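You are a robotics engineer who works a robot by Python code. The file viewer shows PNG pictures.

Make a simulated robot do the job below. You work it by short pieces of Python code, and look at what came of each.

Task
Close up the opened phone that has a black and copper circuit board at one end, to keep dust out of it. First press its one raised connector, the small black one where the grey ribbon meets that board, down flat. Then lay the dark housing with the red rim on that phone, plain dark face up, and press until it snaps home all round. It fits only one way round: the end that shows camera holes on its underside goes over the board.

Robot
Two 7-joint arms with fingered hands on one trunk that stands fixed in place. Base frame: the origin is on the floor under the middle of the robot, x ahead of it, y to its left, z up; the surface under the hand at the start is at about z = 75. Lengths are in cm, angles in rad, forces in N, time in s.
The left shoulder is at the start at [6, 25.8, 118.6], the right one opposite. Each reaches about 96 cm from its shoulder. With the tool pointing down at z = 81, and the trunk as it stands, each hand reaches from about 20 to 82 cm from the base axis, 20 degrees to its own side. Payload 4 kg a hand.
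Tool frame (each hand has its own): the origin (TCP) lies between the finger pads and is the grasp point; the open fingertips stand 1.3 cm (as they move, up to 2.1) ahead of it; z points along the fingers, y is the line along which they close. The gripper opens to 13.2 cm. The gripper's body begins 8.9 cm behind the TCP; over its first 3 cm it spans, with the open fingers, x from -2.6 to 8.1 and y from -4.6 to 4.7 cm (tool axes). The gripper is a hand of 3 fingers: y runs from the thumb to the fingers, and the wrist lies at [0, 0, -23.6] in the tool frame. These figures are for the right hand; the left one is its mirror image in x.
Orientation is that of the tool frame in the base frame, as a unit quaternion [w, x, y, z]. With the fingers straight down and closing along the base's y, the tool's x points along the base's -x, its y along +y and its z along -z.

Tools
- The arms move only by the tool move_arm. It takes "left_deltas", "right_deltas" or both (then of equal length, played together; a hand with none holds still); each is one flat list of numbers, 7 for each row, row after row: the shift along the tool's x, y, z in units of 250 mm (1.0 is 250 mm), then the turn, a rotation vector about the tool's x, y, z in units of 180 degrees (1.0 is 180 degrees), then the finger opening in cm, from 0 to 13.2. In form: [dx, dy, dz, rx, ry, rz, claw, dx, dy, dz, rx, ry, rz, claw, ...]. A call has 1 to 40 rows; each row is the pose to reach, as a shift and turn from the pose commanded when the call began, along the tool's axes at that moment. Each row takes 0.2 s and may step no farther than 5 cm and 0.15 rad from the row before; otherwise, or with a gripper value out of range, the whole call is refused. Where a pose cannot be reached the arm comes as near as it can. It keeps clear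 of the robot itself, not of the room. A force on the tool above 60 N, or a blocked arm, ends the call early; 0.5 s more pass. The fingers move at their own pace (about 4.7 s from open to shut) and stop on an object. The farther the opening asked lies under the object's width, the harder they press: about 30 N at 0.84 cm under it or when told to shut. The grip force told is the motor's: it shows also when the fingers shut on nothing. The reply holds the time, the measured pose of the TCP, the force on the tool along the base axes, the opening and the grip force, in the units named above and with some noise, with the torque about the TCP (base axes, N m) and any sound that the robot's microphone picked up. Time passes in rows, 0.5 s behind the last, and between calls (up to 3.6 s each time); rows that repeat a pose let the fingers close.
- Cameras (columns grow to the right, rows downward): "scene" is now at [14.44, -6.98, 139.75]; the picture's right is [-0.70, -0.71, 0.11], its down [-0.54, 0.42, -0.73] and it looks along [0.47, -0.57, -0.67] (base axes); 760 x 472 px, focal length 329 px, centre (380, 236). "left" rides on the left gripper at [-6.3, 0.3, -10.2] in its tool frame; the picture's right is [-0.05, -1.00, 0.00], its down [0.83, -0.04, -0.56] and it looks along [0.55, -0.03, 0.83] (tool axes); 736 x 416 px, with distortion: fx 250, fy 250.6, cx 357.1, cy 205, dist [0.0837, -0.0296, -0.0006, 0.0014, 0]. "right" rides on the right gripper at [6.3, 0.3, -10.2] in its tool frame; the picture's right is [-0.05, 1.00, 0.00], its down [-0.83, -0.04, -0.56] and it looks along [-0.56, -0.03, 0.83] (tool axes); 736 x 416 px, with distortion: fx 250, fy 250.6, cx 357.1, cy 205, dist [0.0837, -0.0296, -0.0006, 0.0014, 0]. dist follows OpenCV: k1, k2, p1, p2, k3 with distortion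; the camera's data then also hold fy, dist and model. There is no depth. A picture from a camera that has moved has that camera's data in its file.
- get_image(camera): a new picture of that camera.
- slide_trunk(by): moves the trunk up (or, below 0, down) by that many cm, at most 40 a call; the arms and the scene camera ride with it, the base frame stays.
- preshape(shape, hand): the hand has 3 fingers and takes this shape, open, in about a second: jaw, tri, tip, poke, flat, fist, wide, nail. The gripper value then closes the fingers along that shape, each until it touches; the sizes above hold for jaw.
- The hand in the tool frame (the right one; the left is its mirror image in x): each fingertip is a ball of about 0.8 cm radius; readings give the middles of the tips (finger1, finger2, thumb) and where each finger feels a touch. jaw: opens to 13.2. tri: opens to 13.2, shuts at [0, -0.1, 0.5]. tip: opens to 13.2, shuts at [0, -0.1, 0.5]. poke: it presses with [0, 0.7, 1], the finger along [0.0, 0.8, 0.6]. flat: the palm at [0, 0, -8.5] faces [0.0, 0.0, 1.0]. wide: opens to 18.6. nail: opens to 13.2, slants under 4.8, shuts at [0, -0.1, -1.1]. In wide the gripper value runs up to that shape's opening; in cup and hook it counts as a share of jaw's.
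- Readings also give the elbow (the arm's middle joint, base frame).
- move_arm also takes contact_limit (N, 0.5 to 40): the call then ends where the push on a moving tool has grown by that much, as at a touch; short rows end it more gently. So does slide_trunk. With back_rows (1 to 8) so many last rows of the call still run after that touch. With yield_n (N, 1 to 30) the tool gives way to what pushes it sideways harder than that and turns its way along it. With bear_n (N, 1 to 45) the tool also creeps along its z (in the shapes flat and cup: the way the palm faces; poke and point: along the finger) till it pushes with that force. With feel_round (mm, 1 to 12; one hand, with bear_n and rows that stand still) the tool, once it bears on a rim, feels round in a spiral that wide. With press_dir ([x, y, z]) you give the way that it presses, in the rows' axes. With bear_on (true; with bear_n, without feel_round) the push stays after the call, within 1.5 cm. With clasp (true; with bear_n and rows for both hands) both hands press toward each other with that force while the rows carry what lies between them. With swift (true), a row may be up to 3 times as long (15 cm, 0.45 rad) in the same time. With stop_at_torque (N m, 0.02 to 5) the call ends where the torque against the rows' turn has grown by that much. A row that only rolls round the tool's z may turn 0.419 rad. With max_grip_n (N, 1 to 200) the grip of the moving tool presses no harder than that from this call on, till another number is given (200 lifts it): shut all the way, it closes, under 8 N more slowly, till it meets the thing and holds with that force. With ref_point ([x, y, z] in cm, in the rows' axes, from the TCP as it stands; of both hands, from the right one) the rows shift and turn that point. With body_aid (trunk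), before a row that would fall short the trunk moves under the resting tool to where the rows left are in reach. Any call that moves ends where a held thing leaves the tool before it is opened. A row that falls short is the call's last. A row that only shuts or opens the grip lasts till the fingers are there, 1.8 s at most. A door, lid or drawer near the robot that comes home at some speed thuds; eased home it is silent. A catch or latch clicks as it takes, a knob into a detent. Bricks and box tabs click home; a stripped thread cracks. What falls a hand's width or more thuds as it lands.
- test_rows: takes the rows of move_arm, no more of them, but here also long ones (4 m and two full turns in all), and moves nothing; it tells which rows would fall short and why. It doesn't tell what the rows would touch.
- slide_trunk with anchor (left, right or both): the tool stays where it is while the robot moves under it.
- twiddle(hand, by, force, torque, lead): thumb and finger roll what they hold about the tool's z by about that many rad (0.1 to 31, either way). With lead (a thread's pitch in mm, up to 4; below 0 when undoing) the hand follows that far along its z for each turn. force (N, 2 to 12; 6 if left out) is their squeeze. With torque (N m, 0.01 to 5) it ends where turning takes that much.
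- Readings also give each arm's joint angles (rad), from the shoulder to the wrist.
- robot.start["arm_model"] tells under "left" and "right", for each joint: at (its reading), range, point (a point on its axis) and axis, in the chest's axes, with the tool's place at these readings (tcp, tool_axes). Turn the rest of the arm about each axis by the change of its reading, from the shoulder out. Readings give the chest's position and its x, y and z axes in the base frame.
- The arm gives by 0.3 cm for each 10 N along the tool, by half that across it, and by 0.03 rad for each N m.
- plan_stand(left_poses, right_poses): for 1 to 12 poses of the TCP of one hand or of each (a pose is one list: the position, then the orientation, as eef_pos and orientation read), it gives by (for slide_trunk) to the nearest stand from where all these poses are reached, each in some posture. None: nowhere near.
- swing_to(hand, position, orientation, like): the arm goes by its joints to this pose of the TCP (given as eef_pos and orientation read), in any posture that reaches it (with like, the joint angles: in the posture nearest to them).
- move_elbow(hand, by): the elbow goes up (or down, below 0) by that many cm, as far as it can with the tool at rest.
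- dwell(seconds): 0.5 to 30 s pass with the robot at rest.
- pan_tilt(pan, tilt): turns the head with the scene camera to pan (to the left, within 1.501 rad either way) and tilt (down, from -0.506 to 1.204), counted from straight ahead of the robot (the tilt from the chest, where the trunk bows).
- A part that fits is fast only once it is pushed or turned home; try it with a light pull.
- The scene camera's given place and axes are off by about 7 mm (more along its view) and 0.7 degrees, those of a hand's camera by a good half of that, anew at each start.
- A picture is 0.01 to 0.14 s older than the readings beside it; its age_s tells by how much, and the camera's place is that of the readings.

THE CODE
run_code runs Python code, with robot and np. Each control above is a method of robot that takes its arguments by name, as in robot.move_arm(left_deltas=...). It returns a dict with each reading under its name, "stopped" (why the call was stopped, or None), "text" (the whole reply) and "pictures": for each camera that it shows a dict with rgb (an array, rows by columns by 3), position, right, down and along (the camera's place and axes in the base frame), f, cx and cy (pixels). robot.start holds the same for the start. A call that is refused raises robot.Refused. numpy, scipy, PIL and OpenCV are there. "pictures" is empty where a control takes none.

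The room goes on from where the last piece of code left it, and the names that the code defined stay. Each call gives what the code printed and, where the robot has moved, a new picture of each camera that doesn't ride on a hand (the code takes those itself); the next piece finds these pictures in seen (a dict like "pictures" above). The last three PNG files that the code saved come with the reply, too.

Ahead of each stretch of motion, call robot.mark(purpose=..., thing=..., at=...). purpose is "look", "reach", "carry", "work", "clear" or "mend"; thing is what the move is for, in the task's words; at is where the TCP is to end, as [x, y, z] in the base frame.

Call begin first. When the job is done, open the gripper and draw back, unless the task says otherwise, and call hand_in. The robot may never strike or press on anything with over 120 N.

Request:
begin()

```text
The code runs in /workdir/runs/start0.
t: 0.0
left_eef_pos: [56.26, -5.79, 111.81]
left_orientation: [0.0, -0.001, 1.0, 0.001]
left_contact_force: [-0.2, -0.3, 0.0]
left_wrist_torque: [0.0, 0.03, 0.0]
left_grip_width: 13.18
left_gripper_force: 0.0
left_shape: jaw
left_fingertips: [[-1.13, 7.36, 0.53], [1.14, 7.39, 0.45], [-0.02, -7.53, 0.33]]
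left_joint angles: [1.721, 0.084, -1.126, 1.48, 1.524, -2.012, 2.957]
left_elbow: [40.31, 25.85, 119.79]
right_eef_pos: [36.98, -53.51, 101.28]
right_orientation: [-0.002, 0.0, 1.0, 0.0]
right_contact_force: [0.7, -0.2, 0.0]
right_wrist_torque: [0.01, -0.02, -0.01]
right_grip_width: 13.19
right_gripper_force: 0.1
right_shape: jaw
right_fingertips: [[1.25, 7.46, 0.53], [-1.19, 7.4, 0.5], [0.02, -7.55, 0.43]]
right_joint angles: [-0.372, 1.222, 0.934, 1.904, -1.754, 2.018, 1.623]
right_elbow: [2.85, -58.57, 109.62]
trunk travel left (down, up): [-21.9, 24.2]
chest position: [2.46, -0.4, 119.18]
chest axes: [[0.9881, 0.0004, -0.154], [0.0, 1.0, 0.0024], [0.154, -0.0023, 0.9881]]
head pan, tilt: [-0.787, 0.634]
at 0 s; pictures: scene
```

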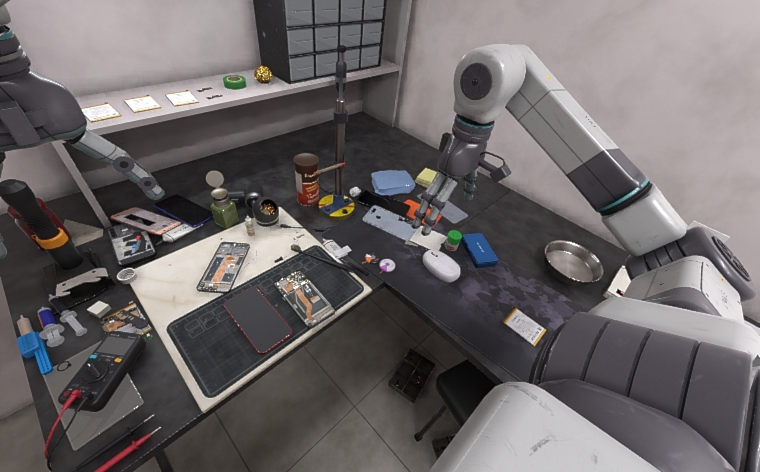

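```python
from PIL import Image
import cv2
print(robot.start.keys())
print(robot.start['arm_model'])
P={}
for c in ['scene','left','right']:
    r=robot.get_image(camera=c)
    p=r['pictures'][c]; P[c]=p
    print(c,{k:v for k,v in p.items() if k!='rgb'})
Image.fromarray(P['left']['rgb']).save('l.png')
Image.fromarray(P['right']['rgb']).save('r.png')
Image.fromarray(P['scene']['rgb']).crop((150,210,400,410)).resize((1250,1000),Image.LANCZOS).save('s.png')
```

```text
dict_keys(['stopped', 'text', 't', 'left_eef_pos', 'left_orientation', 'left_contact_force', 'left_wrist_torque', 'left_grip_width', 'left_gripper_force', 'left_shape', 'left_fingertips', 'left_joint angles', 'left_elbow', 'right_eef_pos', 'right_orientation', 'right_contact_force', 'right_wrist_torque', 'right_grip_width', 'right_gripper_force', 'right_shape', 'right_fingertips', 'right_joint angles', 'right_elbow', 'trunk travel left (down, up)', 'chest position', 'chest axes', 'head pan, tilt', 'pictures', 'arm_model'])
{'left': {'at': [1.72037, 0.08395, -1.12521, 1.47986, 1.52385, -2.01271, 2.95659], 'range': [[-1.15192, 2.96706], [-0.40143, 2.56563], [-2.56563, 2.56563], [0.03491, 2.51327], [-2.86234, 2.86234], [-2.00713, 2.00713], [-3.00197, 3.00197]], 'point': [[3.58, 18.75, 0.0], [3.58, 26.1, -0.02], [13.62, 26.95, 1.53], [37.06, 26.12, 6.52], [41.32, 16.07, 12.25], [50.12, -5.18, 24.68], [50.98, -5.2, 19.25]], 'axis': [[-0.0004, -1.0, 0.0023], [-0.1525, 0.0024, 0.9883], [-0.9849, -0.0838, -0.1518], [0.1731, -0.4316, -0.8853], [-0.0981, 0.8868, -0.4516], [-0.9708, -0.1852, -0.1527], [-0.156, 0.0035, 0.9877]], 'slides': [False, False, False, False, False, False, False], 'tcp': [53.81, -5.26, 1.34], 'tool_axes': [[-0.9878, -0.0012, -0.156], [-0.0007, 1.0, -0.0036], [0.156, -0.0035, -0.9877]]}, 'right':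 {'at': [-0.37176, 1.22243, 0.9334, 1.90503, -1.7544, 2.01795, 1.62351], 'range': [[-1.15192, 2.96706], [-0.40143, 2.56563], [-2.56563, 2.56563], [0.03491, 2.51327], [-2.86234, 2.86234], [-2.00713, 2.00713], [-3.00197, 3.00197]], 'point': [[3.56, -18.18, 0.09], [3.56, -25.54, 0.1], [2.31, -35.12, -3.12], [1.98, -58.34, -9.09], [12.26, -60.83, -2.76], [32.73, -53.06, 11.53], [33.59, -53.08, 6.1]], 'axis': [[-0.0004, -1.0, 0.0023], [-0.933, 0.0012, 0.3599], [-0.1232, -0.9406, -0.3163], [-0.5486, -0.2011, 0.8116], [0.8216, 0.0501, 0.5678], [-0.0521, 0.9986, -0.0128], [0.1565, -0.0045, -0.9877]], 'slides': [False, False, False, False, False, False, False], 'tcp': [36.43, -53.16, -11.81], 'tool_axes': [[-0.9877, -0.0007, -0.1565], [0.0, 1.0, -0.0046], [0.1565, -0.0045, -0.9877]]}}
scene {'position': array([ 14.44,  -6.98, 139.75]), 'right': array([-0.6993, -0.7067,  0.1073]), 'down': array([-0.5375,  0.4209, -0.7307]), 'along': array([ 0.4712, -0.5687, -0.6742]), 'f': 329.1, 'cx': 380.0, 'cy': 236.0, 'age_s': 0.017}
left {'position': array([ 62.59,  -5.41, 122.15]), 'right': array([ 0.0524, -0.9986, -0.0017]), 'down': array([-0.8297, -0.0445,  0.5564]), 'along': array([-0.5556, -0.0277, -0.8309]), 'f': 250.0, 'cx': 357.1, 'cy': 205.0, 'fy': 250.6, 'dist': array([ 0.0837, -0.0296, -0.0006,  0.0014,  0.    ]), 'model': 'radial', 'age_s': 0.02}
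right {'position': array([ 30.6 , -53.41, 111.54]), 'right': array([0.0524, 0.9986, 0.    ]), 'down': array([ 0.8309, -0.0436,  0.5548]), 'along': array([ 0.554 , -0.0291, -0.832 ]), 'f': 250.0, 'cx': 357.1, 'cy': 205.0, 'fy': 250.6, 'dist': array([ 0.0837, -0.0296, -0.0006,  0.0014,  0.    ]), 'model': 'radial', 'age_s': 0.036}
at 0 s; pictures: l.png, r.png, s.png
```

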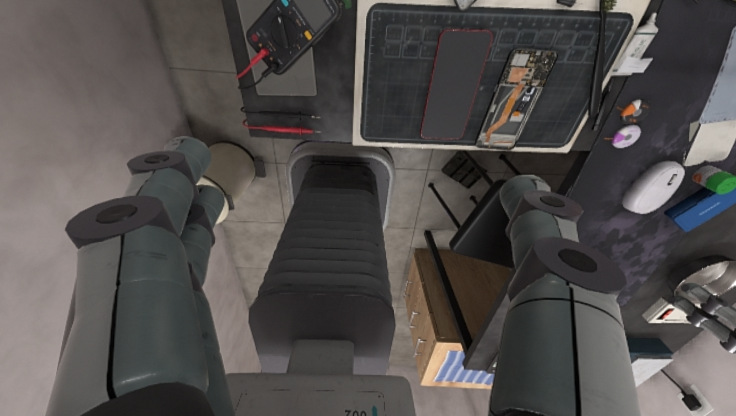

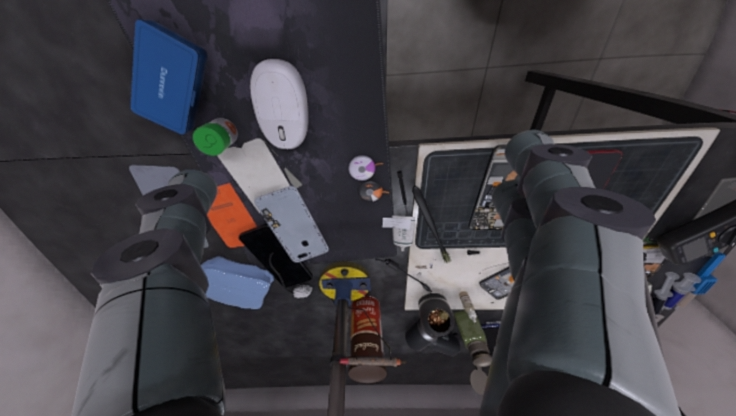

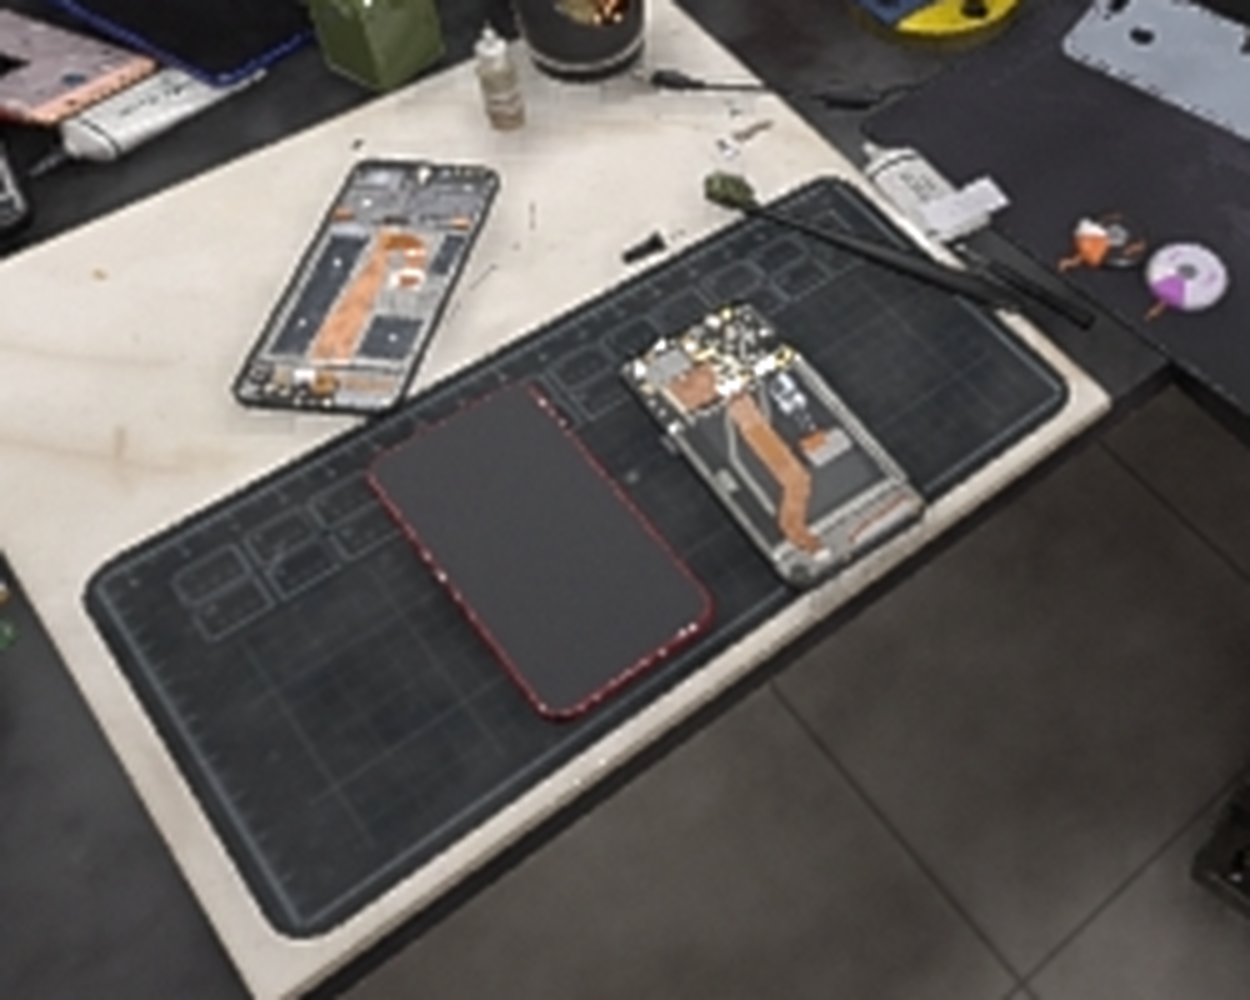

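```python
from scipy.spatial.transform import Rotation as Rot
def cam_R(p):
    M=np.array([p['right'],p['down'],p['along']],float)
    u,s,vt=np.linalg.svd(M); return u@vt
def proj(p,X):
    X=np.asarray(X,float); sh=X.shape[:-1]
    Y=(X.reshape(-1,3)-np.array(p['position']))@cam_R(p).T
    x=Y[:,0]/Y[:,2]; y=Y[:,1]/Y[:,2]
    if 'dist' in p:
        k1,k2,p1,p2,k3=p['dist']; r2=x*x+y*y
        bad=r2>3.2
        d=1+k1*r2+k2*r2*r2+k3*r2**3
        x,y=x*d+2*p1*x*y+p2*(r2+2*x*x), y*d+p1*(r2+2*y*y)+2*p2*x*y
        x[bad]=99
    u=p['f']*x+p['cx']; v=p.get('fy',p['f'])*y+p['cy']
    u[Y[:,2]<=0]=-9999
    return np.stack([u,v],-1).reshape(*sh,2)
def ray(p,uv):
    uv=np.array(uv,float)
    if 'dist' in p:
        K=np.array([[p['f'],0,p['cx']],[0,p['fy'],p['cy']],[0,0,1]])
        xy=cv2.undistortPointsIter(uv.reshape(1,1,2),K,np.array(p['dist']),None,None,(3,50,1e-9)).ravel()
    else: xy=(uv-[p['cx'],p['cy']])/p['f']
    d=cam_R(p).T@np.array([xy[0],xy[1],1]); return d/np.linalg.norm(d)
def back(p,uv,z):
    d=ray(p,uv); o=np.array(p['position'],float); return o+d*(z-o[2])/d[2]
def tri(obs):
    A=np.zeros((3,3)); b=np.zeros(3)
    for p,uv in obs:
        d=ray(p,uv); M=np.eye(3)-np.outer(d,d); A+=M; b+=M@np.array(p['position'])
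    X=np.linalg.solve(A,b)
    return X,[np.round(proj(p,X)-np.array(uv),1) for p,uv in obs]
def ortho(p,z,x0,x1,y0,y1,s=30,grid=True,gain=1.0):
    # up = +x, left = +y
    xs=x1-(np.arange(int((x1-x0)*s))+.5)/s; ys=y1-(np.arange(int((y1-y0)*s))+.5)/s
    X=np.stack(list(np.meshgrid(xs,ys,indexing='ij'))+[np.full((len(xs),len(ys)),z)],-1)
    uv=proj(p,X).astype(np.float32)
    im=cv2.remap(p['rgb'],uv[...,0],uv[...,1],cv2.INTER_CUBIC)
    if gain!=1: im=(255*(im/255.)**(1/gain)).astype(np.uint8)
    im=np.ascontiguousarray(im)
    if grid:
        for x in range(int(np.ceil(x0)),int(x1)+1):
            r=int((x1-x)*s); cv2.line(im,(0,r),(8,r),(255,255,0),1)
            if x%2==0: cv2.putText(im,str(x),(10,r+4),0,.4,(255,255,0),1)
            for y in range(int(np.ceil(y0)),int(y1)+1):
                if x%2==0 and y%2==0: cv2.circle(im,(int((y1-y)*s),r),1,(0,255,255),-1)
        for y in range(int(np.ceil(y0)),int(y1)+1):
            c=int((y1-y)*s); cv2.line(im,(c,0),(c,8),(255,255,0),1)
            if y%2==0: cv2.putText(im,str(y),(c-12,20),0,.4,(255,255,0),1)
    return im
def save(im,n): Image.fromarray(im).save(n)
for c in P: save(ortho(P[c],76,30,62,-42,-8,s=28,gain=1.3),c+'_o.png')
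```

```text
at 0 s; pictures: scene_o.png, left_o.png, right_o.png
```

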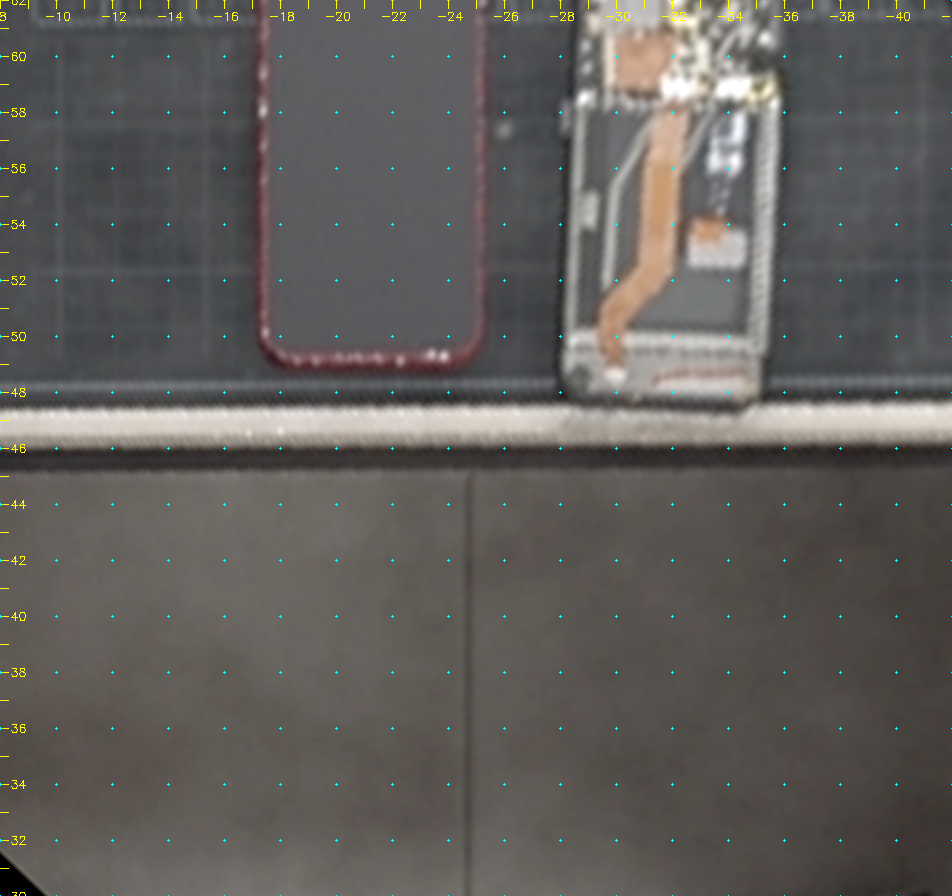

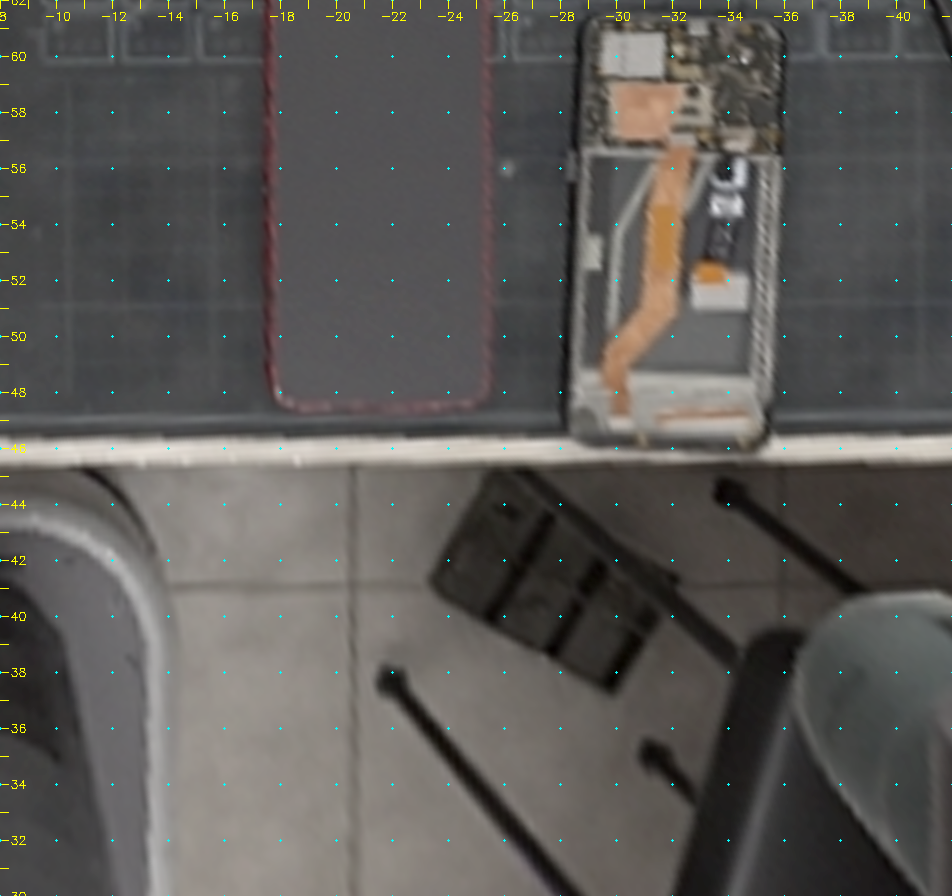

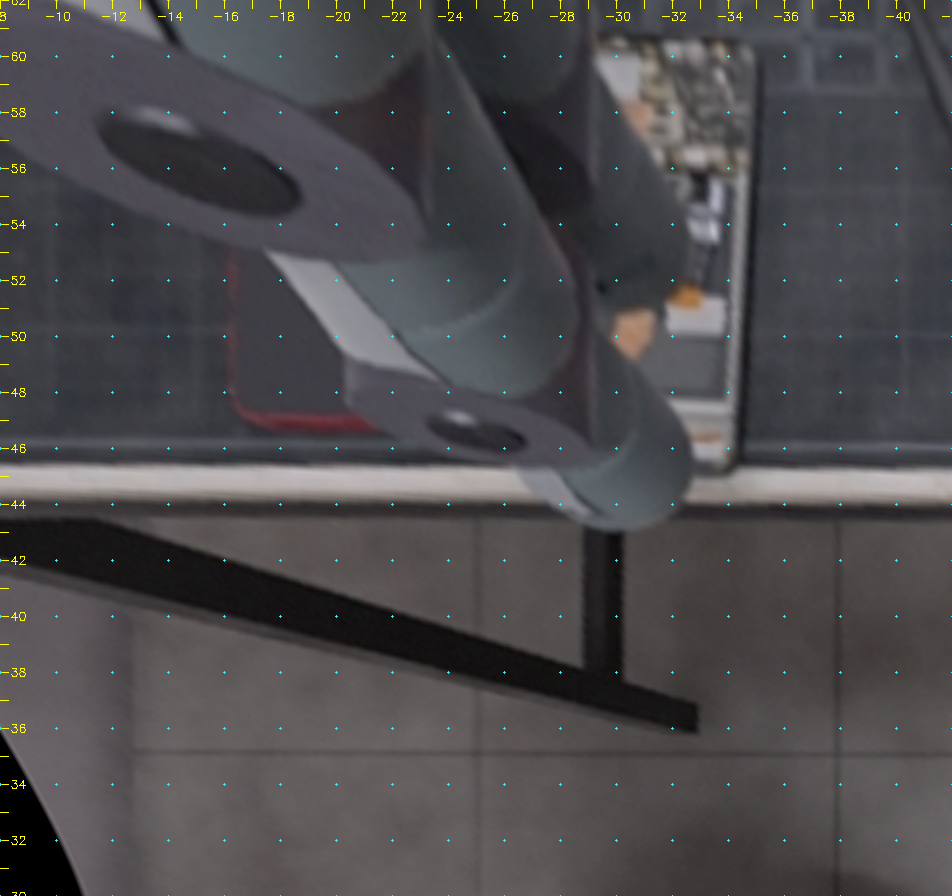

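```python
def grab(c,n=6):
    ims=[];pos=[];ax=[];ee=[];qq=[]
    for i in range(n):
        r=robot.get_image(camera=c); p=r['pictures'][c]; ims.append(p['rgb'].astype(float)); pos.append(p['position']); ax.append([p['right'],p['down'],p['along']])
    p=dict(p); p['rgb']=np.clip(np.mean(ims,0)+.5,0,255).astype(np.uint8); p['position']=np.mean(pos,0)
    a=np.mean(ax,0); p['right'],p['down'],p['along']=a
    p['sd']=np.std(pos,0)
    return p
r=robot.get_image(camera='left'); print(r.keys(), r['text'])
P0={c:grab(c,8) for c in ['scene','left','right']}
print([P0[c]['sd'] for c in P0])
def crop(p,x0,y0,x1,y1,k=8,gain=1.0):
    im=p['rgb'][y0:y1,x0:x1]
    if gain!=1: im=(255*(im/255.)**(1/gain)).astype(np.uint8)
    im=np.array(Image.fromarray(im).resize(((x1-x0)*k,(y1-y0)*k),Image.BICUBIC))
    st=10 if k>=5 else 20
    for x in range((x0//st+1)*st,x1,st):
        c=int((x-x0+.5)*k); cv2.line(im,(c,0),(c,8),(255,255,0),1); cv2.putText(im,str(x),(c-12,20),0,.4,(255,255,0),1)
    for y in range((y0//st+1)*st,y1,st):
        c=int((y-y0+.5)*k); cv2.line(im,(0,c),(8,c),(255,255,0),1); cv2.putText(im,str(y),(10,c+4),0,.4,(255,255,0),1)
    return im
save(crop(P0['left'],410,20,570,160,7,1.2),'a.png')
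save(crop(P0['right'],440,135,540,245,9,1.3),'b.png')
save(crop(P0['scene'],215,260,345,360,9,1.2),'c.png')
```

```text
dict_keys(['stopped', 'text', 'taken', 'pictures']) taken
[array([0.00000000e+00, 1.77635684e-15, 0.00000000e+00]), array([1.42108547e-14, 0.00000000e+00, 1.42108547e-14]), array([3.55271368e-15, 1.42108547e-14, 1.42108547e-14])]
at 0 s; pictures: a.png, b.png, c.png
```

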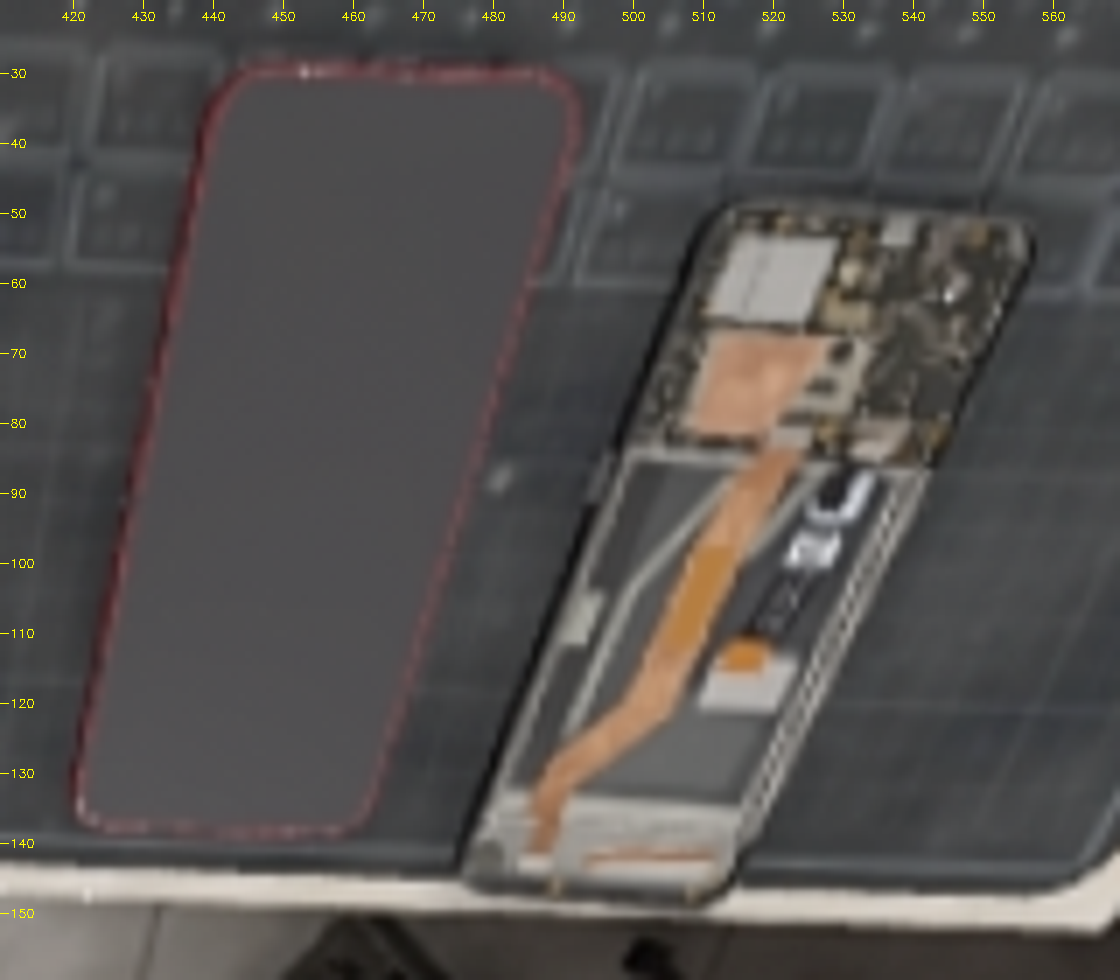

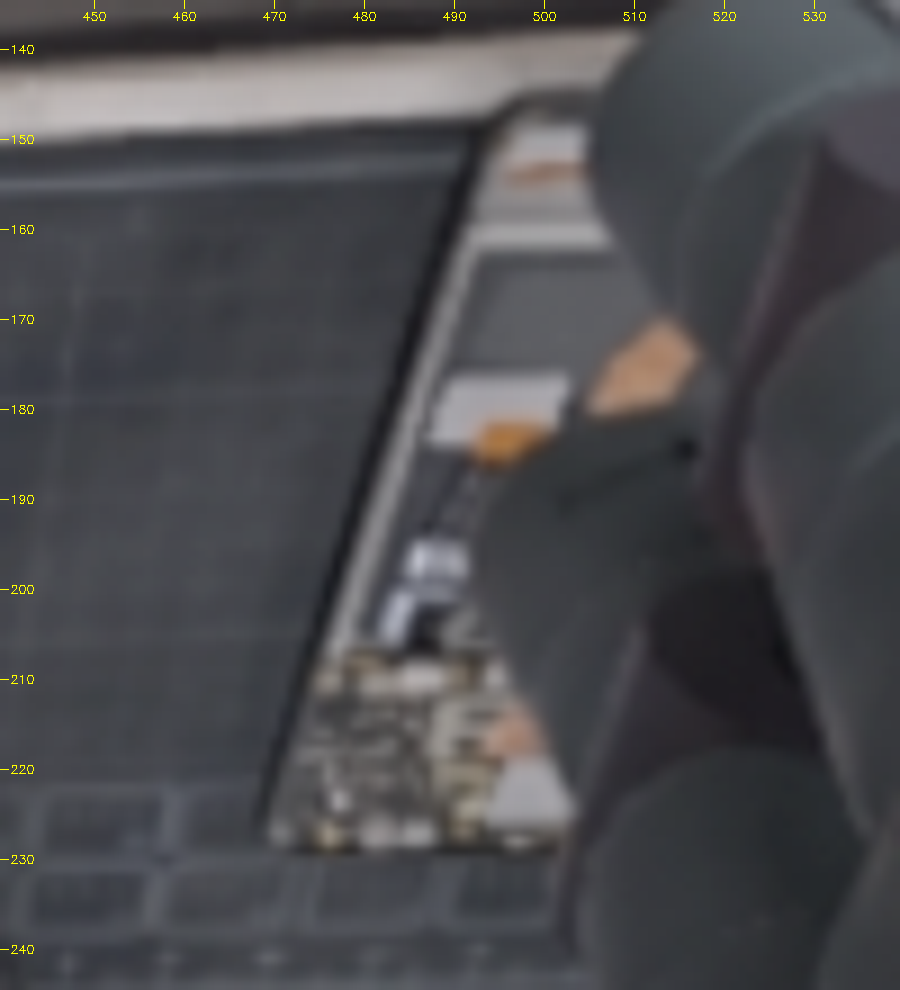

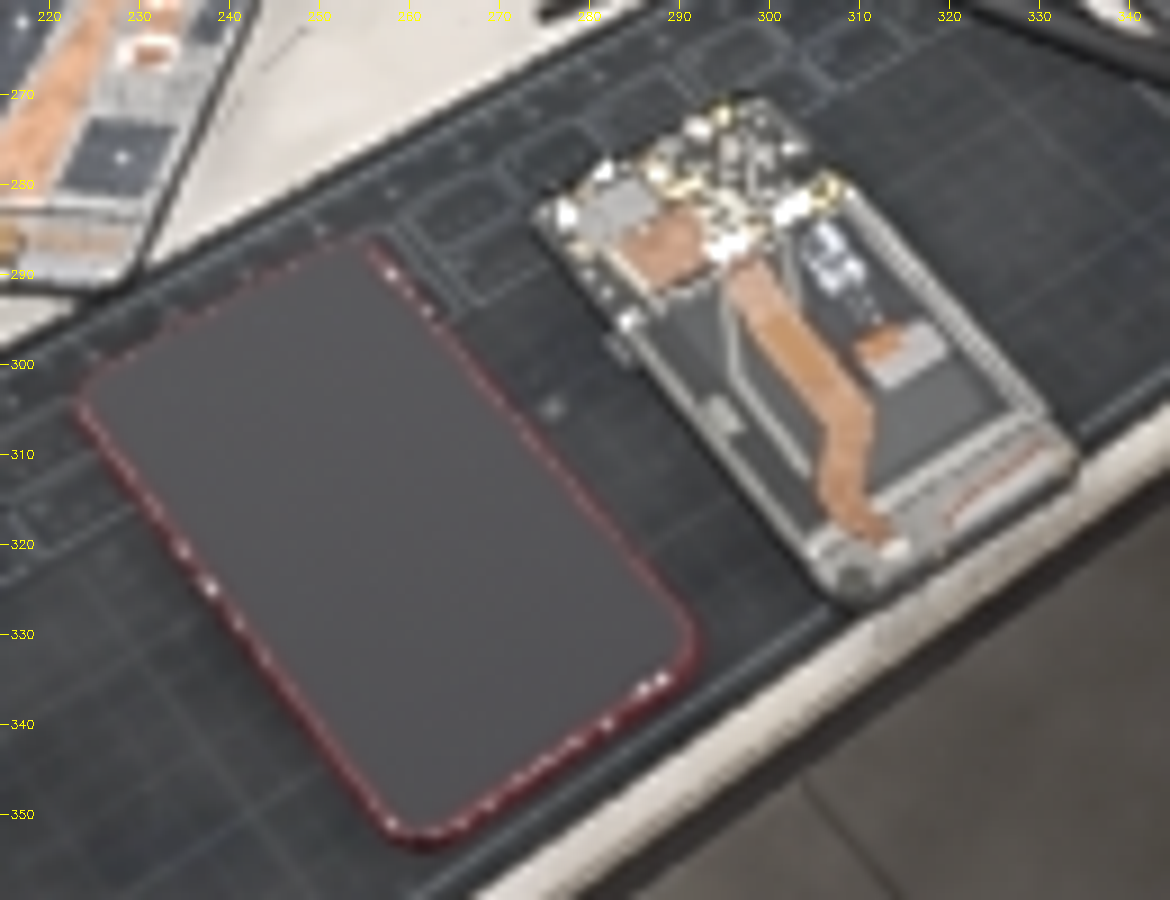

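```python
L,Rr,S=P0['left'],P0['right'],P0['scene']
print('orange',tri([(L,(515.8,113.3)),(Rr,(495.5,183.7)),(S,(312.3,298))]))
print('orange LR',tri([(L,(515.8,113.3)),(Rr,(495.5,183.7))]))
print('silver',tri([(L,(535.5,82.5)),(Rr,(486,210)),(S,(302.5,282.5))]))
print('pole',tri([(Rr,(345,285)),(S,(337,205))]))
def q2R(q): return Rot.from_quat([q[1],q[2],q[3],q[0]])
def R2q(R): q=R.as_quat(); return [q[3],q[0],q[1],q[2]]
DOWN=q2R([0,0,1,0])
def Rz(a): return Rot.from_euler('z',a,degrees=True)
def Rx(a): return Rot.from_euler('x',a,degrees=True)
def Ry(a): return Rot.from_euler('y',a,degrees=True)
CMD={h:[np.array(robot.start[h+'_eef_pos'],float),q2R(robot.start[h+'_orientation']),13.2] for h in ['left','right']}
LAST=[robot.start]
def rows_for(h,poses):
    p0,R0,g0=CMD[h]; out=[]
    for p,R,g in poses:
        out+=list(R0.inv().apply(np.array(p)-p0)/25)+list((R0.inv()*R).as_rotvec()/np.pi)+[float(g)]
    return [float(v) for v in out]
def line(h,p,R=None,g=None,n=None,step=3.0,ease=True,frm=None):
    p0,R0,g0=frm or CMD[h]; p=np.array(p,float); R=R0 if R is None else R; g=g0 if g is None else g
    rv=(R0.inv()*R).as_rotvec(); k=1.5 if ease else 1
    n=n or int(max(1,np.ceil(k*np.linalg.norm(p-p0)/step),np.ceil(k*np.linalg.norm(rv)/0.135)))
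    o=[]
    for i in range(1,n+1):
        s=i/n
        if ease: s=s*s*(3-2*s)
        o.append((p0+(p-p0)*s,R0*Rot.from_rotvec(rv*s),g))
    return o
def play(right=None,left=None,quiet=False,**kw):
    a={}
    if right: a['right_deltas']=rows_for('right',right)
    if left: a['left_deltas']=rows_for('left',left)
    r=robot.move_arm(**a,**kw); LAST[0]=r
    for h,ps in (('right',right),('left',left)):
        if ps:
            if r['stopped'] or 'bear_n' in kw or 'yield_n' in kw: CMD[h]=[np.array(r[h+'_eef_pos'],float),q2R(r[h+'_orientation']),ps[-1][2]]
            else: CMD[h]=[np.array(ps[-1][0],float),ps[-1][1],ps[-1][2]]
    if not quiet: print('\n'.join(l for l in r['text'].split('\n') if (left or not l.startswith('left_')) and not l.startswith(('chest axes','head pan','trunk'))))
    return r
for tgt in [(54,-32,89),(55,-33,78),(55,-21,76)]:
    print(robot.test_rows(right_deltas=rows_for('right',line('right',tgt,DOWN)))['text'])
```

```text
orange (array([ 52.21779267, -32.81345637,  76.70220996]), [array([-1.2,  1. ]), array([-0.7,  6.9]), array([2.2, 3.3])])
orange LR (array([ 51.81764812, -32.93425568,  76.12425119]), [array([-3.2,  2.6]), array([-2.6,  2.9])])
silver (array([ 56.92772875, -33.44398612,  77.25670853]), [array([-2.1,  1.5]), array([-0.9,  6.9]), array([2. , 3.3])])
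pole (array([ 75.39681284, -58.56861295,  76.75528506]), [array([-1. ,  5.1]), array([0.7, 3.3])])
every row is in reach
right fingertips at the last pose, as now bent (base frame): [[52.7, -24.6, 88.8], [55.1, -24.6, 88.8], [53.9, -39.5, 88.9]]
every row is in reach
right fingertips at the last pose, as now bent (base frame): [[53.8, -25.6, 77.8], [56.2, -25.6, 77.8], [55.0, -40.5, 77.9]]
right hand would fall short: row 23 (row 23: joint 1, 2 at its end (1 is at the shoulder); short by 0.4 cm and 0.0 rad; another posture of the arm reaches the last pose; with body_aid the robot looks for a place from which the rows are in reach)
right fingertips at the last pose, as now bent (base frame): [[53.8, -13.6, 75.7], [56.2, -13.6, 75.8], [55.0, -28.5, 75.9]]
at 0 s; pictures: scene
```

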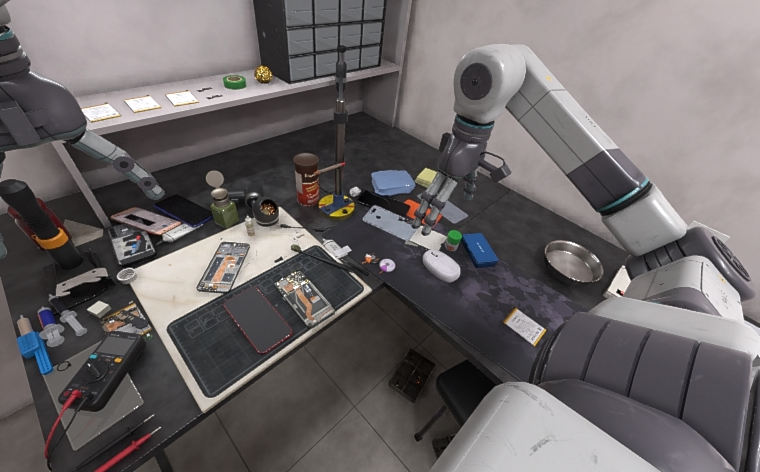

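```python
from scipy.optimize import least_squares
AM=robot.start['arm_model']
def fk(h,q,r=None,pts=False):
    r=r or LAST[0]; m=AM[h]
    Rm=np.eye(3); t=np.zeros(3); PP=[]
    for i in range(7):
        a=np.array(m['axis'][i]); a=a/np.linalg.norm(a); p=np.array(m['point'][i])
        PP.append(Rm@p+t)
        Ri=Rot.from_rotvec(a*(q[i]-m['at'][i])).as_matrix()
        t=Rm@(p-Ri@p)+t; Rm=Rm@Ri
    C=np.array(r['chest axes']).T; c=np.array(r['chest position'])
    pos=C@(Rm@np.array(m['tcp'])+t)+c; Ro=C@Rm@np.array(m['tool_axes']).T
    if pts: return [C@p+c for p in PP]
    return pos,Rot.from_matrix(Ro)
q0=np.array(robot.start['right_joint angles'])
print(fk('right',q0)[0],R2q(fk('right',q0)[1]))
def ik(h,p,R,qs,w=0.02,elz=None):
    rg=np.array(AM[h]['range']); qs=np.clip(qs,rg[:,0]+1e-3,rg[:,1]-1e-3)
    def f(q):
        a,b=fk(h,q); e=np.r_[a-p,30*(b.inv()*R).as_rotvec(),w*(q-qs)]
        if elz is not None: e=np.r_[e,0.1*(fk(h,q,pts=True)[3][2]-elz)]
        return e
    s=least_squares(f,qs,bounds=(rg[:,0],rg[:,1])); return s.x,np.linalg.norm(s.fun[:6])
np.set_printoptions(precision=3,suppress=True,linewidth=160)
for tgt in [(54,-32,89),(55,-33,78),(55,-21,76)]:
  for ez in [95,100,105,110,115]:
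    q,e=ik('right',np.array(tgt),DOWN,q0,elz=ez); print(tgt,ez,q,round(e,2),fk('right',q,pts=True)[3])
path=line('right',(54,-32,89),DOWN,n=1)+line('right',(55,-33,78),DOWN,n=1)+line('right',(55,-21,84),DOWN,n=1)+line('right',(55,-21,76.5),DOWN,n=1)
print(robot.test_rows(right_deltas=rows_for('right',path))['text'])
```

```text
[ 36.63268674 -53.54457144 101.77271989] [np.float64(0.0012883797672185863), np.float64(-4.9742669029271604e-05), np.float64(0.9999990174168187), np.float64(-0.0005502441633815818)]
(54, -32, 89) 95 [-1.152  2.098  1.071  1.649 -1.453  1.295  2.126] 0.08 [ 25.165 -53.89  122.368]
(54, -32, 89) 100 [-1.152  2.099  1.071  1.648 -1.453  1.295  2.126] 0.06 [ 25.18  -53.88  122.372]
(54, -32, 89) 105 [-1.152  2.099  1.071  1.648 -1.453  1.295  2.126] 0.05 [ 25.195 -53.869 122.376]
(54, -32, 89) 110 [-1.152  2.1    1.071  1.647 -1.453  1.295  2.126] 0.03 [ 25.21  -53.858 122.38 ]
(54, -32, 89) 115 [-1.152  2.1    1.071  1.647 -1.453  1.296  2.126] 0.02 [ 25.225 -53.847 122.384]
(55, -33, 78) 95 [-1.152  2.274  0.72   1.511 -1.314  0.95   2.056] 0.07 [ 29.321 -50.489 122.619]
(55, -33, 78) 100 [-1.152  2.275  0.72   1.51  -1.314  0.95   2.056] 0.06 [ 29.336 -50.475 122.623]
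(55, -33, 78) 105 [-1.152  2.275  0.719  1.51  -1.313  0.95   2.056] 0.05 [ 29.351 -50.46  122.626]
(55, -33, 78) 110 [-1.152  2.276  0.719  1.51  -1.313  0.95   2.056] 0.03 [ 29.365 -50.445 122.63 ]
(55, -33, 78) 115 [-1.152  2.277  0.719  1.509 -1.312  0.95   2.056] 0.02 [ 29.38  -50.431 122.633]
(55, -21, 76) 95 [-1.152  2.566  0.654  1.525 -1.221  0.827  2.276] 0.77 [ 35.118 -42.821 124.073]
(55, -21, 76) 100 [-1.152  2.566  0.654  1.525 -1.221  0.828  2.276] 0.77 [ 35.118 -42.821 124.073]
(55, -21, 76) 105 [-1.152  2.566  0.654  1.525 -1.222  0.828  2.276] 0.77 [ 35.118 -42.821 124.073]
(55, -21, 76) 110 [-1.152  2.566  0.654  1.525 -1.222  0.828  2.277] 0.77 [ 35.118 -42.821 124.074]
(55, -21, 76) 115 [-1.152  2.566  0.654  1.525 -1.222  0.828  2.277] 0.77 [ 35.118 -42.821 124.074]
every row is in reach
right fingertips at the last pose, as now bent (base frame): [[53.8, -13.6, 76.2], [56.2, -13.6, 76.3], [55.0, -28.5, 76.4]]
at 0 s; pictures: scene
```

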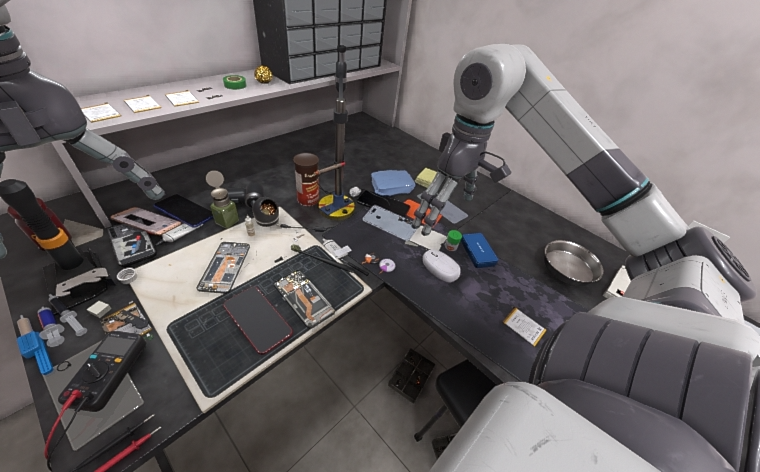

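```python
seed=np.array([1.2,0.8,-1.0,1.6,-1.4,1.4,2])
seed2=np.array([1.2,0.8,2.4,1.6,-1.4,1.4,2])
for sd in (seed,seed2):
 for tgt in [(54,-32,88),(55,-33,78),(55,-21,76),(55,-27,84)]:
  for ez in [95,100,105,110,115]:
    q,e=ik('right',np.array(tgt),DOWN,sd,elz=ez); print(tgt,ez,q,round(e,2),fk('right',q,pts=True)[3])
```

```text
(54, -32, 88) 95 [ 0.707  0.701 -0.29   1.69  -2.299  2.007  1.901] 0.04 [ 22.562 -47.16   97.742]
(54, -32, 88) 100 [ 0.765  0.785 -0.408  1.676 -2.192  1.937  1.959] 0.0 [ 22.706 -49.071 100.004]
(54, -32, 88) 105 [ 0.937  0.936 -0.697  1.657 -1.995  1.785  2.048] 0.0 [ 23.101 -52.08  105.002]
(54, -32, 88) 110 [ 1.184  1.038 -1.049  1.647 -1.83   1.636  2.101] 0.0 [ 23.64  -53.8   110.001]
(54, -32, 88) 115 [ 1.506  1.083 -1.468  1.641 -1.678  1.489  2.128] 0.0 [ 24.3   -54.473 114.998]
(55, -33, 78) 95 [ 0.586  0.654 -0.295  1.565 -2.408  1.812  1.807] 0.0 [ 20.327 -45.873  95.005]
(55, -33, 78) 100 [ 0.738  0.832 -0.598  1.536 -2.173  1.663  1.933] 0.0 [ 21.554 -49.86  100.003]
(55, -33, 78) 105 [ 0.96   0.953 -0.949  1.518 -1.98   1.514  2.013] 0.0 [ 23.002 -52.143 105.002]
(55, -33, 78) 110 [ 1.254  1.015 -1.363  1.507 -1.803  1.364  2.062] 0.0 [ 24.618 -53.156 109.999]
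(55, -33, 78) 115 [ 1.578  1.008 -1.808  1.503 -1.627  1.209  2.085] 0.0 [ 26.385 -53.022 114.996]
(55, -21, 76) 95 [ 0.723  0.551 -0.591  1.545 -2.395  1.757  2.059] 0.0 [ 24.355 -42.236  95.004]
(55, -21, 76) 100 [ 0.918  0.688 -0.907  1.517 -2.165  1.608  2.182] 0.0 [ 26.696 -45.578 100.002]
(55, -21, 76) 105 [ 1.143  0.762 -1.238  1.499 -1.972  1.459  2.26 ] 0.0 [ 28.845 -47.241 105.   ]
(55, -21, 76) 110 [ 1.387  0.781 -1.582  1.489 -1.793  1.308  2.309] 0.0 [ 30.848 -47.616 109.998]
(55, -21, 76) 115 [ 1.625  0.745 -1.923  1.484 -1.61   1.149  2.33 ] 0.0 [ 32.718 -46.8   114.997]
(55, -27, 84) 95 [ 0.686  0.561 -0.323  1.655 -2.435  1.98   1.918] 0.0 [ 23.499 -43.155  95.006]
(55, -27, 84) 100 [ 0.836  0.742 -0.604  1.623 -2.186  1.826  2.058] 0.0 [ 24.599 -47.577 100.003]
(55, -27, 84) 105 [ 1.035  0.865 -0.912  1.605 -1.994  1.676  2.143] 0.0 [ 25.709 -50.173 105.002]
(55, -27, 84) 110 [ 1.284  0.936 -1.26   1.594 -1.826  1.529  2.194] 0.0 [ 26.829 -51.503 110.   ]
(55, -27, 84) 115 [ 1.564  0.951 -1.636  1.588 -1.667  1.38   2.22 ] 0.0 [ 27.961 -51.76  114.998]
(54, -32, 88) 95 [ 2.393 -0.401  2.566  1.954  1.075  0.816  0.548] 1.09 [ 32.638 -14.249 136.467]
(54, -32, 88) 100 [ 2.394 -0.401  2.566  1.955  1.075  0.816  0.548] 1.08 [ 32.62  -14.249 136.493]
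(54, -32, 88) 105 [ 2.395 -0.401  2.566  1.956  1.075  0.817  0.547] 1.07 [ 32.602 -14.249 136.52 ]
(54, -32, 88) 110 [ 2.396 -0.401  2.566  1.956  1.074  0.817  0.547] 1.06 [ 32.584 -14.249 136.547]
(54, -32, 88) 115 [ 2.397 -0.401  2.566  1.957  1.074  0.817  0.547] 1.06 [ 32.566 -14.249 136.573]
(55, -33, 78) 95 [ 2.129 -0.401  2.552  1.858  1.326  0.724  0.421] 0.42 [ 36.359 -14.281 128.926]
(55, -33, 78) 100 [ 2.131 -0.401  2.555  1.861  1.325  0.722  0.421] 0.35 [ 36.332 -14.275 129.001]
(55, -33, 78) 105 [ 2.134 -0.401  2.557  1.863  1.325  0.719  0.42 ] 0.29 [ 36.304 -14.27  129.076]
(55, -33, 78) 110 [ 2.137 -0.401  2.559  1.865  1.324  0.717  0.42 ] 0.23 [ 36.277 -14.265 129.149]
(55, -33, 78) 115 [ 2.139 -0.401  2.561  1.867  1.324  0.714  0.42 ] 0.17 [ 36.249 -14.26  129.223]
(55, -21, 76) 95 [ 2.004 -0.401  2.566  1.547  1.104  0.882  0.783] 7.14 [ 37.395 -14.249 125.028]
(55, -21, 76) 100 [ 2.005 -0.401  2.566  1.548  1.105  0.883  0.782] 7.14 [ 37.388 -14.249 125.059]
(55, -21, 76) 105 [ 2.006 -0.401  2.566  1.55   1.105  0.883  0.781] 7.14 [ 37.382 -14.249 125.09 ]
(55, -21, 76) 110 [ 2.007 -0.401  2.566  1.551  1.105  0.883  0.78 ] 7.14 [ 37.376 -14.249 125.121]
(55, -21, 76) 115 [ 2.007 -0.401  2.566  1.552  1.106  0.883  0.779] 7.13 [ 37.369 -14.249 125.152]
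(55, -27, 84) 95 [ 2.252 -0.401  2.566  1.799  1.087  0.873  0.638] 4.13 [ 34.863 -14.249 132.567]
(55, -27, 84) 100 [ 2.253 -0.401  2.566  1.8    1.087  0.873  0.637] 4.13 [ 34.849 -14.249 132.596]
(55, -27, 84) 105 [ 2.254 -0.401  2.566  1.8    1.087  0.873  0.637] 4.13 [ 34.835 -14.249 132.625]
(55, -27, 84) 110 [ 2.255 -0.401  2.566  1.801  1.087  0.873  0.636] 4.13 [ 34.821 -14.249 132.654]
(55, -27, 84) 115 [ 2.256 -0.401  2.566  1.802  1.087  0.873  0.635] 4.13 [ 34.807 -14.249 132.683]
at 0 s; pictures: none, as the robot has not moved
```

```python
tgt=np.array([52.5,-32.5,86.0])
q1,e=ik('right',tgt,DOWN,seed,elz=106)
ok=True
for s in np.linspace(0,1,9):
    a,b=fk('right',q0+(q1-q0)*s); print(a,np.degrees((b*DOWN.inv()).as_rotvec())); ok&=a[2]>84 and a[1]<-25 and a[0]<62
if ok:
    robot.mark(purpose='reach',thing='raised connector',at=list(tgt))
    r=robot.swing_to(hand='right',position=list(tgt),orientation=[0,0,1,0],like=list(q1)); LAST[0]=r; print(r['text'])
    CMD['right']=[tgt.copy(),DOWN,13.2]
    A1=grab('right',8); rA1=r
    print(A1['position'])
    save(crop(A1,0,0,736,416,2,1.2),'a.png')
    save(ortho(A1,76.7,44,65,-38,-16,s=45,gain=1.3),'b.png')
```

```text
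[ 36.633 -53.545 101.773] [-0.063 -0.148  0.006]
[ 38.594 -51.866  98.78 ] [ 2.638  0.062 -1.922]
[ 40.735 -49.61   96.02 ] [ 4.81   0.393 -3.112]
[ 42.962 -46.877  93.569] [ 6.301  0.774 -3.619]
[ 45.173 -43.815  91.464] [ 6.977  1.114 -3.532]
[ 47.273 -40.614  89.697] [ 6.735  1.309 -2.972]
[ 49.199 -37.499  88.232] [ 5.504  1.254 -2.087]
[ 50.931 -34.712  87.015] [ 3.255  0.847 -1.04 ]
[ 52.5 -32.5  86. ] [0. 0. 0.]
t: 4.1
left_eef_pos: [56.24, -5.77, 111.77]
left_orientation: [0.0, -0.001, 1.0, 0.001]
left_contact_force: [-1.1, -0.1, 0.8]
left_wrist_torque: [0.0, 0.0, -0.03]
left_grip_width: 13.18
left_gripper_force: 0.1
left_shape: jaw
left_fingertips: [[-1.13, 7.36, 0.53], [1.14, 7.39, 0.45], [-0.02, -7.53, 0.33]]
left_joint angles: [1.717, 0.084, -1.127, 1.482, 1.524, -2.012, 2.958]
left_elbow: [40.31, 25.85, 119.79]
right_eef_pos: [52.54, -32.53, 86.0]
right_orientation: [0.0, -0.002, 1.0, 0.0]
right_contact_force: [1.2, -0.6, 0.0]
right_wrist_torque: [0.04, 0.02, 0.01]
right_grip_width: 13.19
right_gripper_force: 0.1
right_shape: jaw
right_fingertips: [[1.25, 7.46, 0.53], [-1.19, 7.4, 0.5], [0.02, -7.55, 0.43]]
right_joint angles: [0.923, 1.012, -0.763, 1.714, -1.95, 1.707, 2.077]
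right_elbow: [21.35, -53.37, 105.89]
trunk travel left (down, up): [-21.9, 24.2]
chest position: [2.52, -0.21, 119.25]
chest axes: [[0.9881, 0.0003, -0.1537], [0.0, 1.0, 0.0017], [0.1537, -0.0017, 0.9881]]
head pan, tilt: [-0.787, 0.634]
[ 46.13 -32.24  96.43]
at 4 s; pictures: scene, a.png, b.png
```

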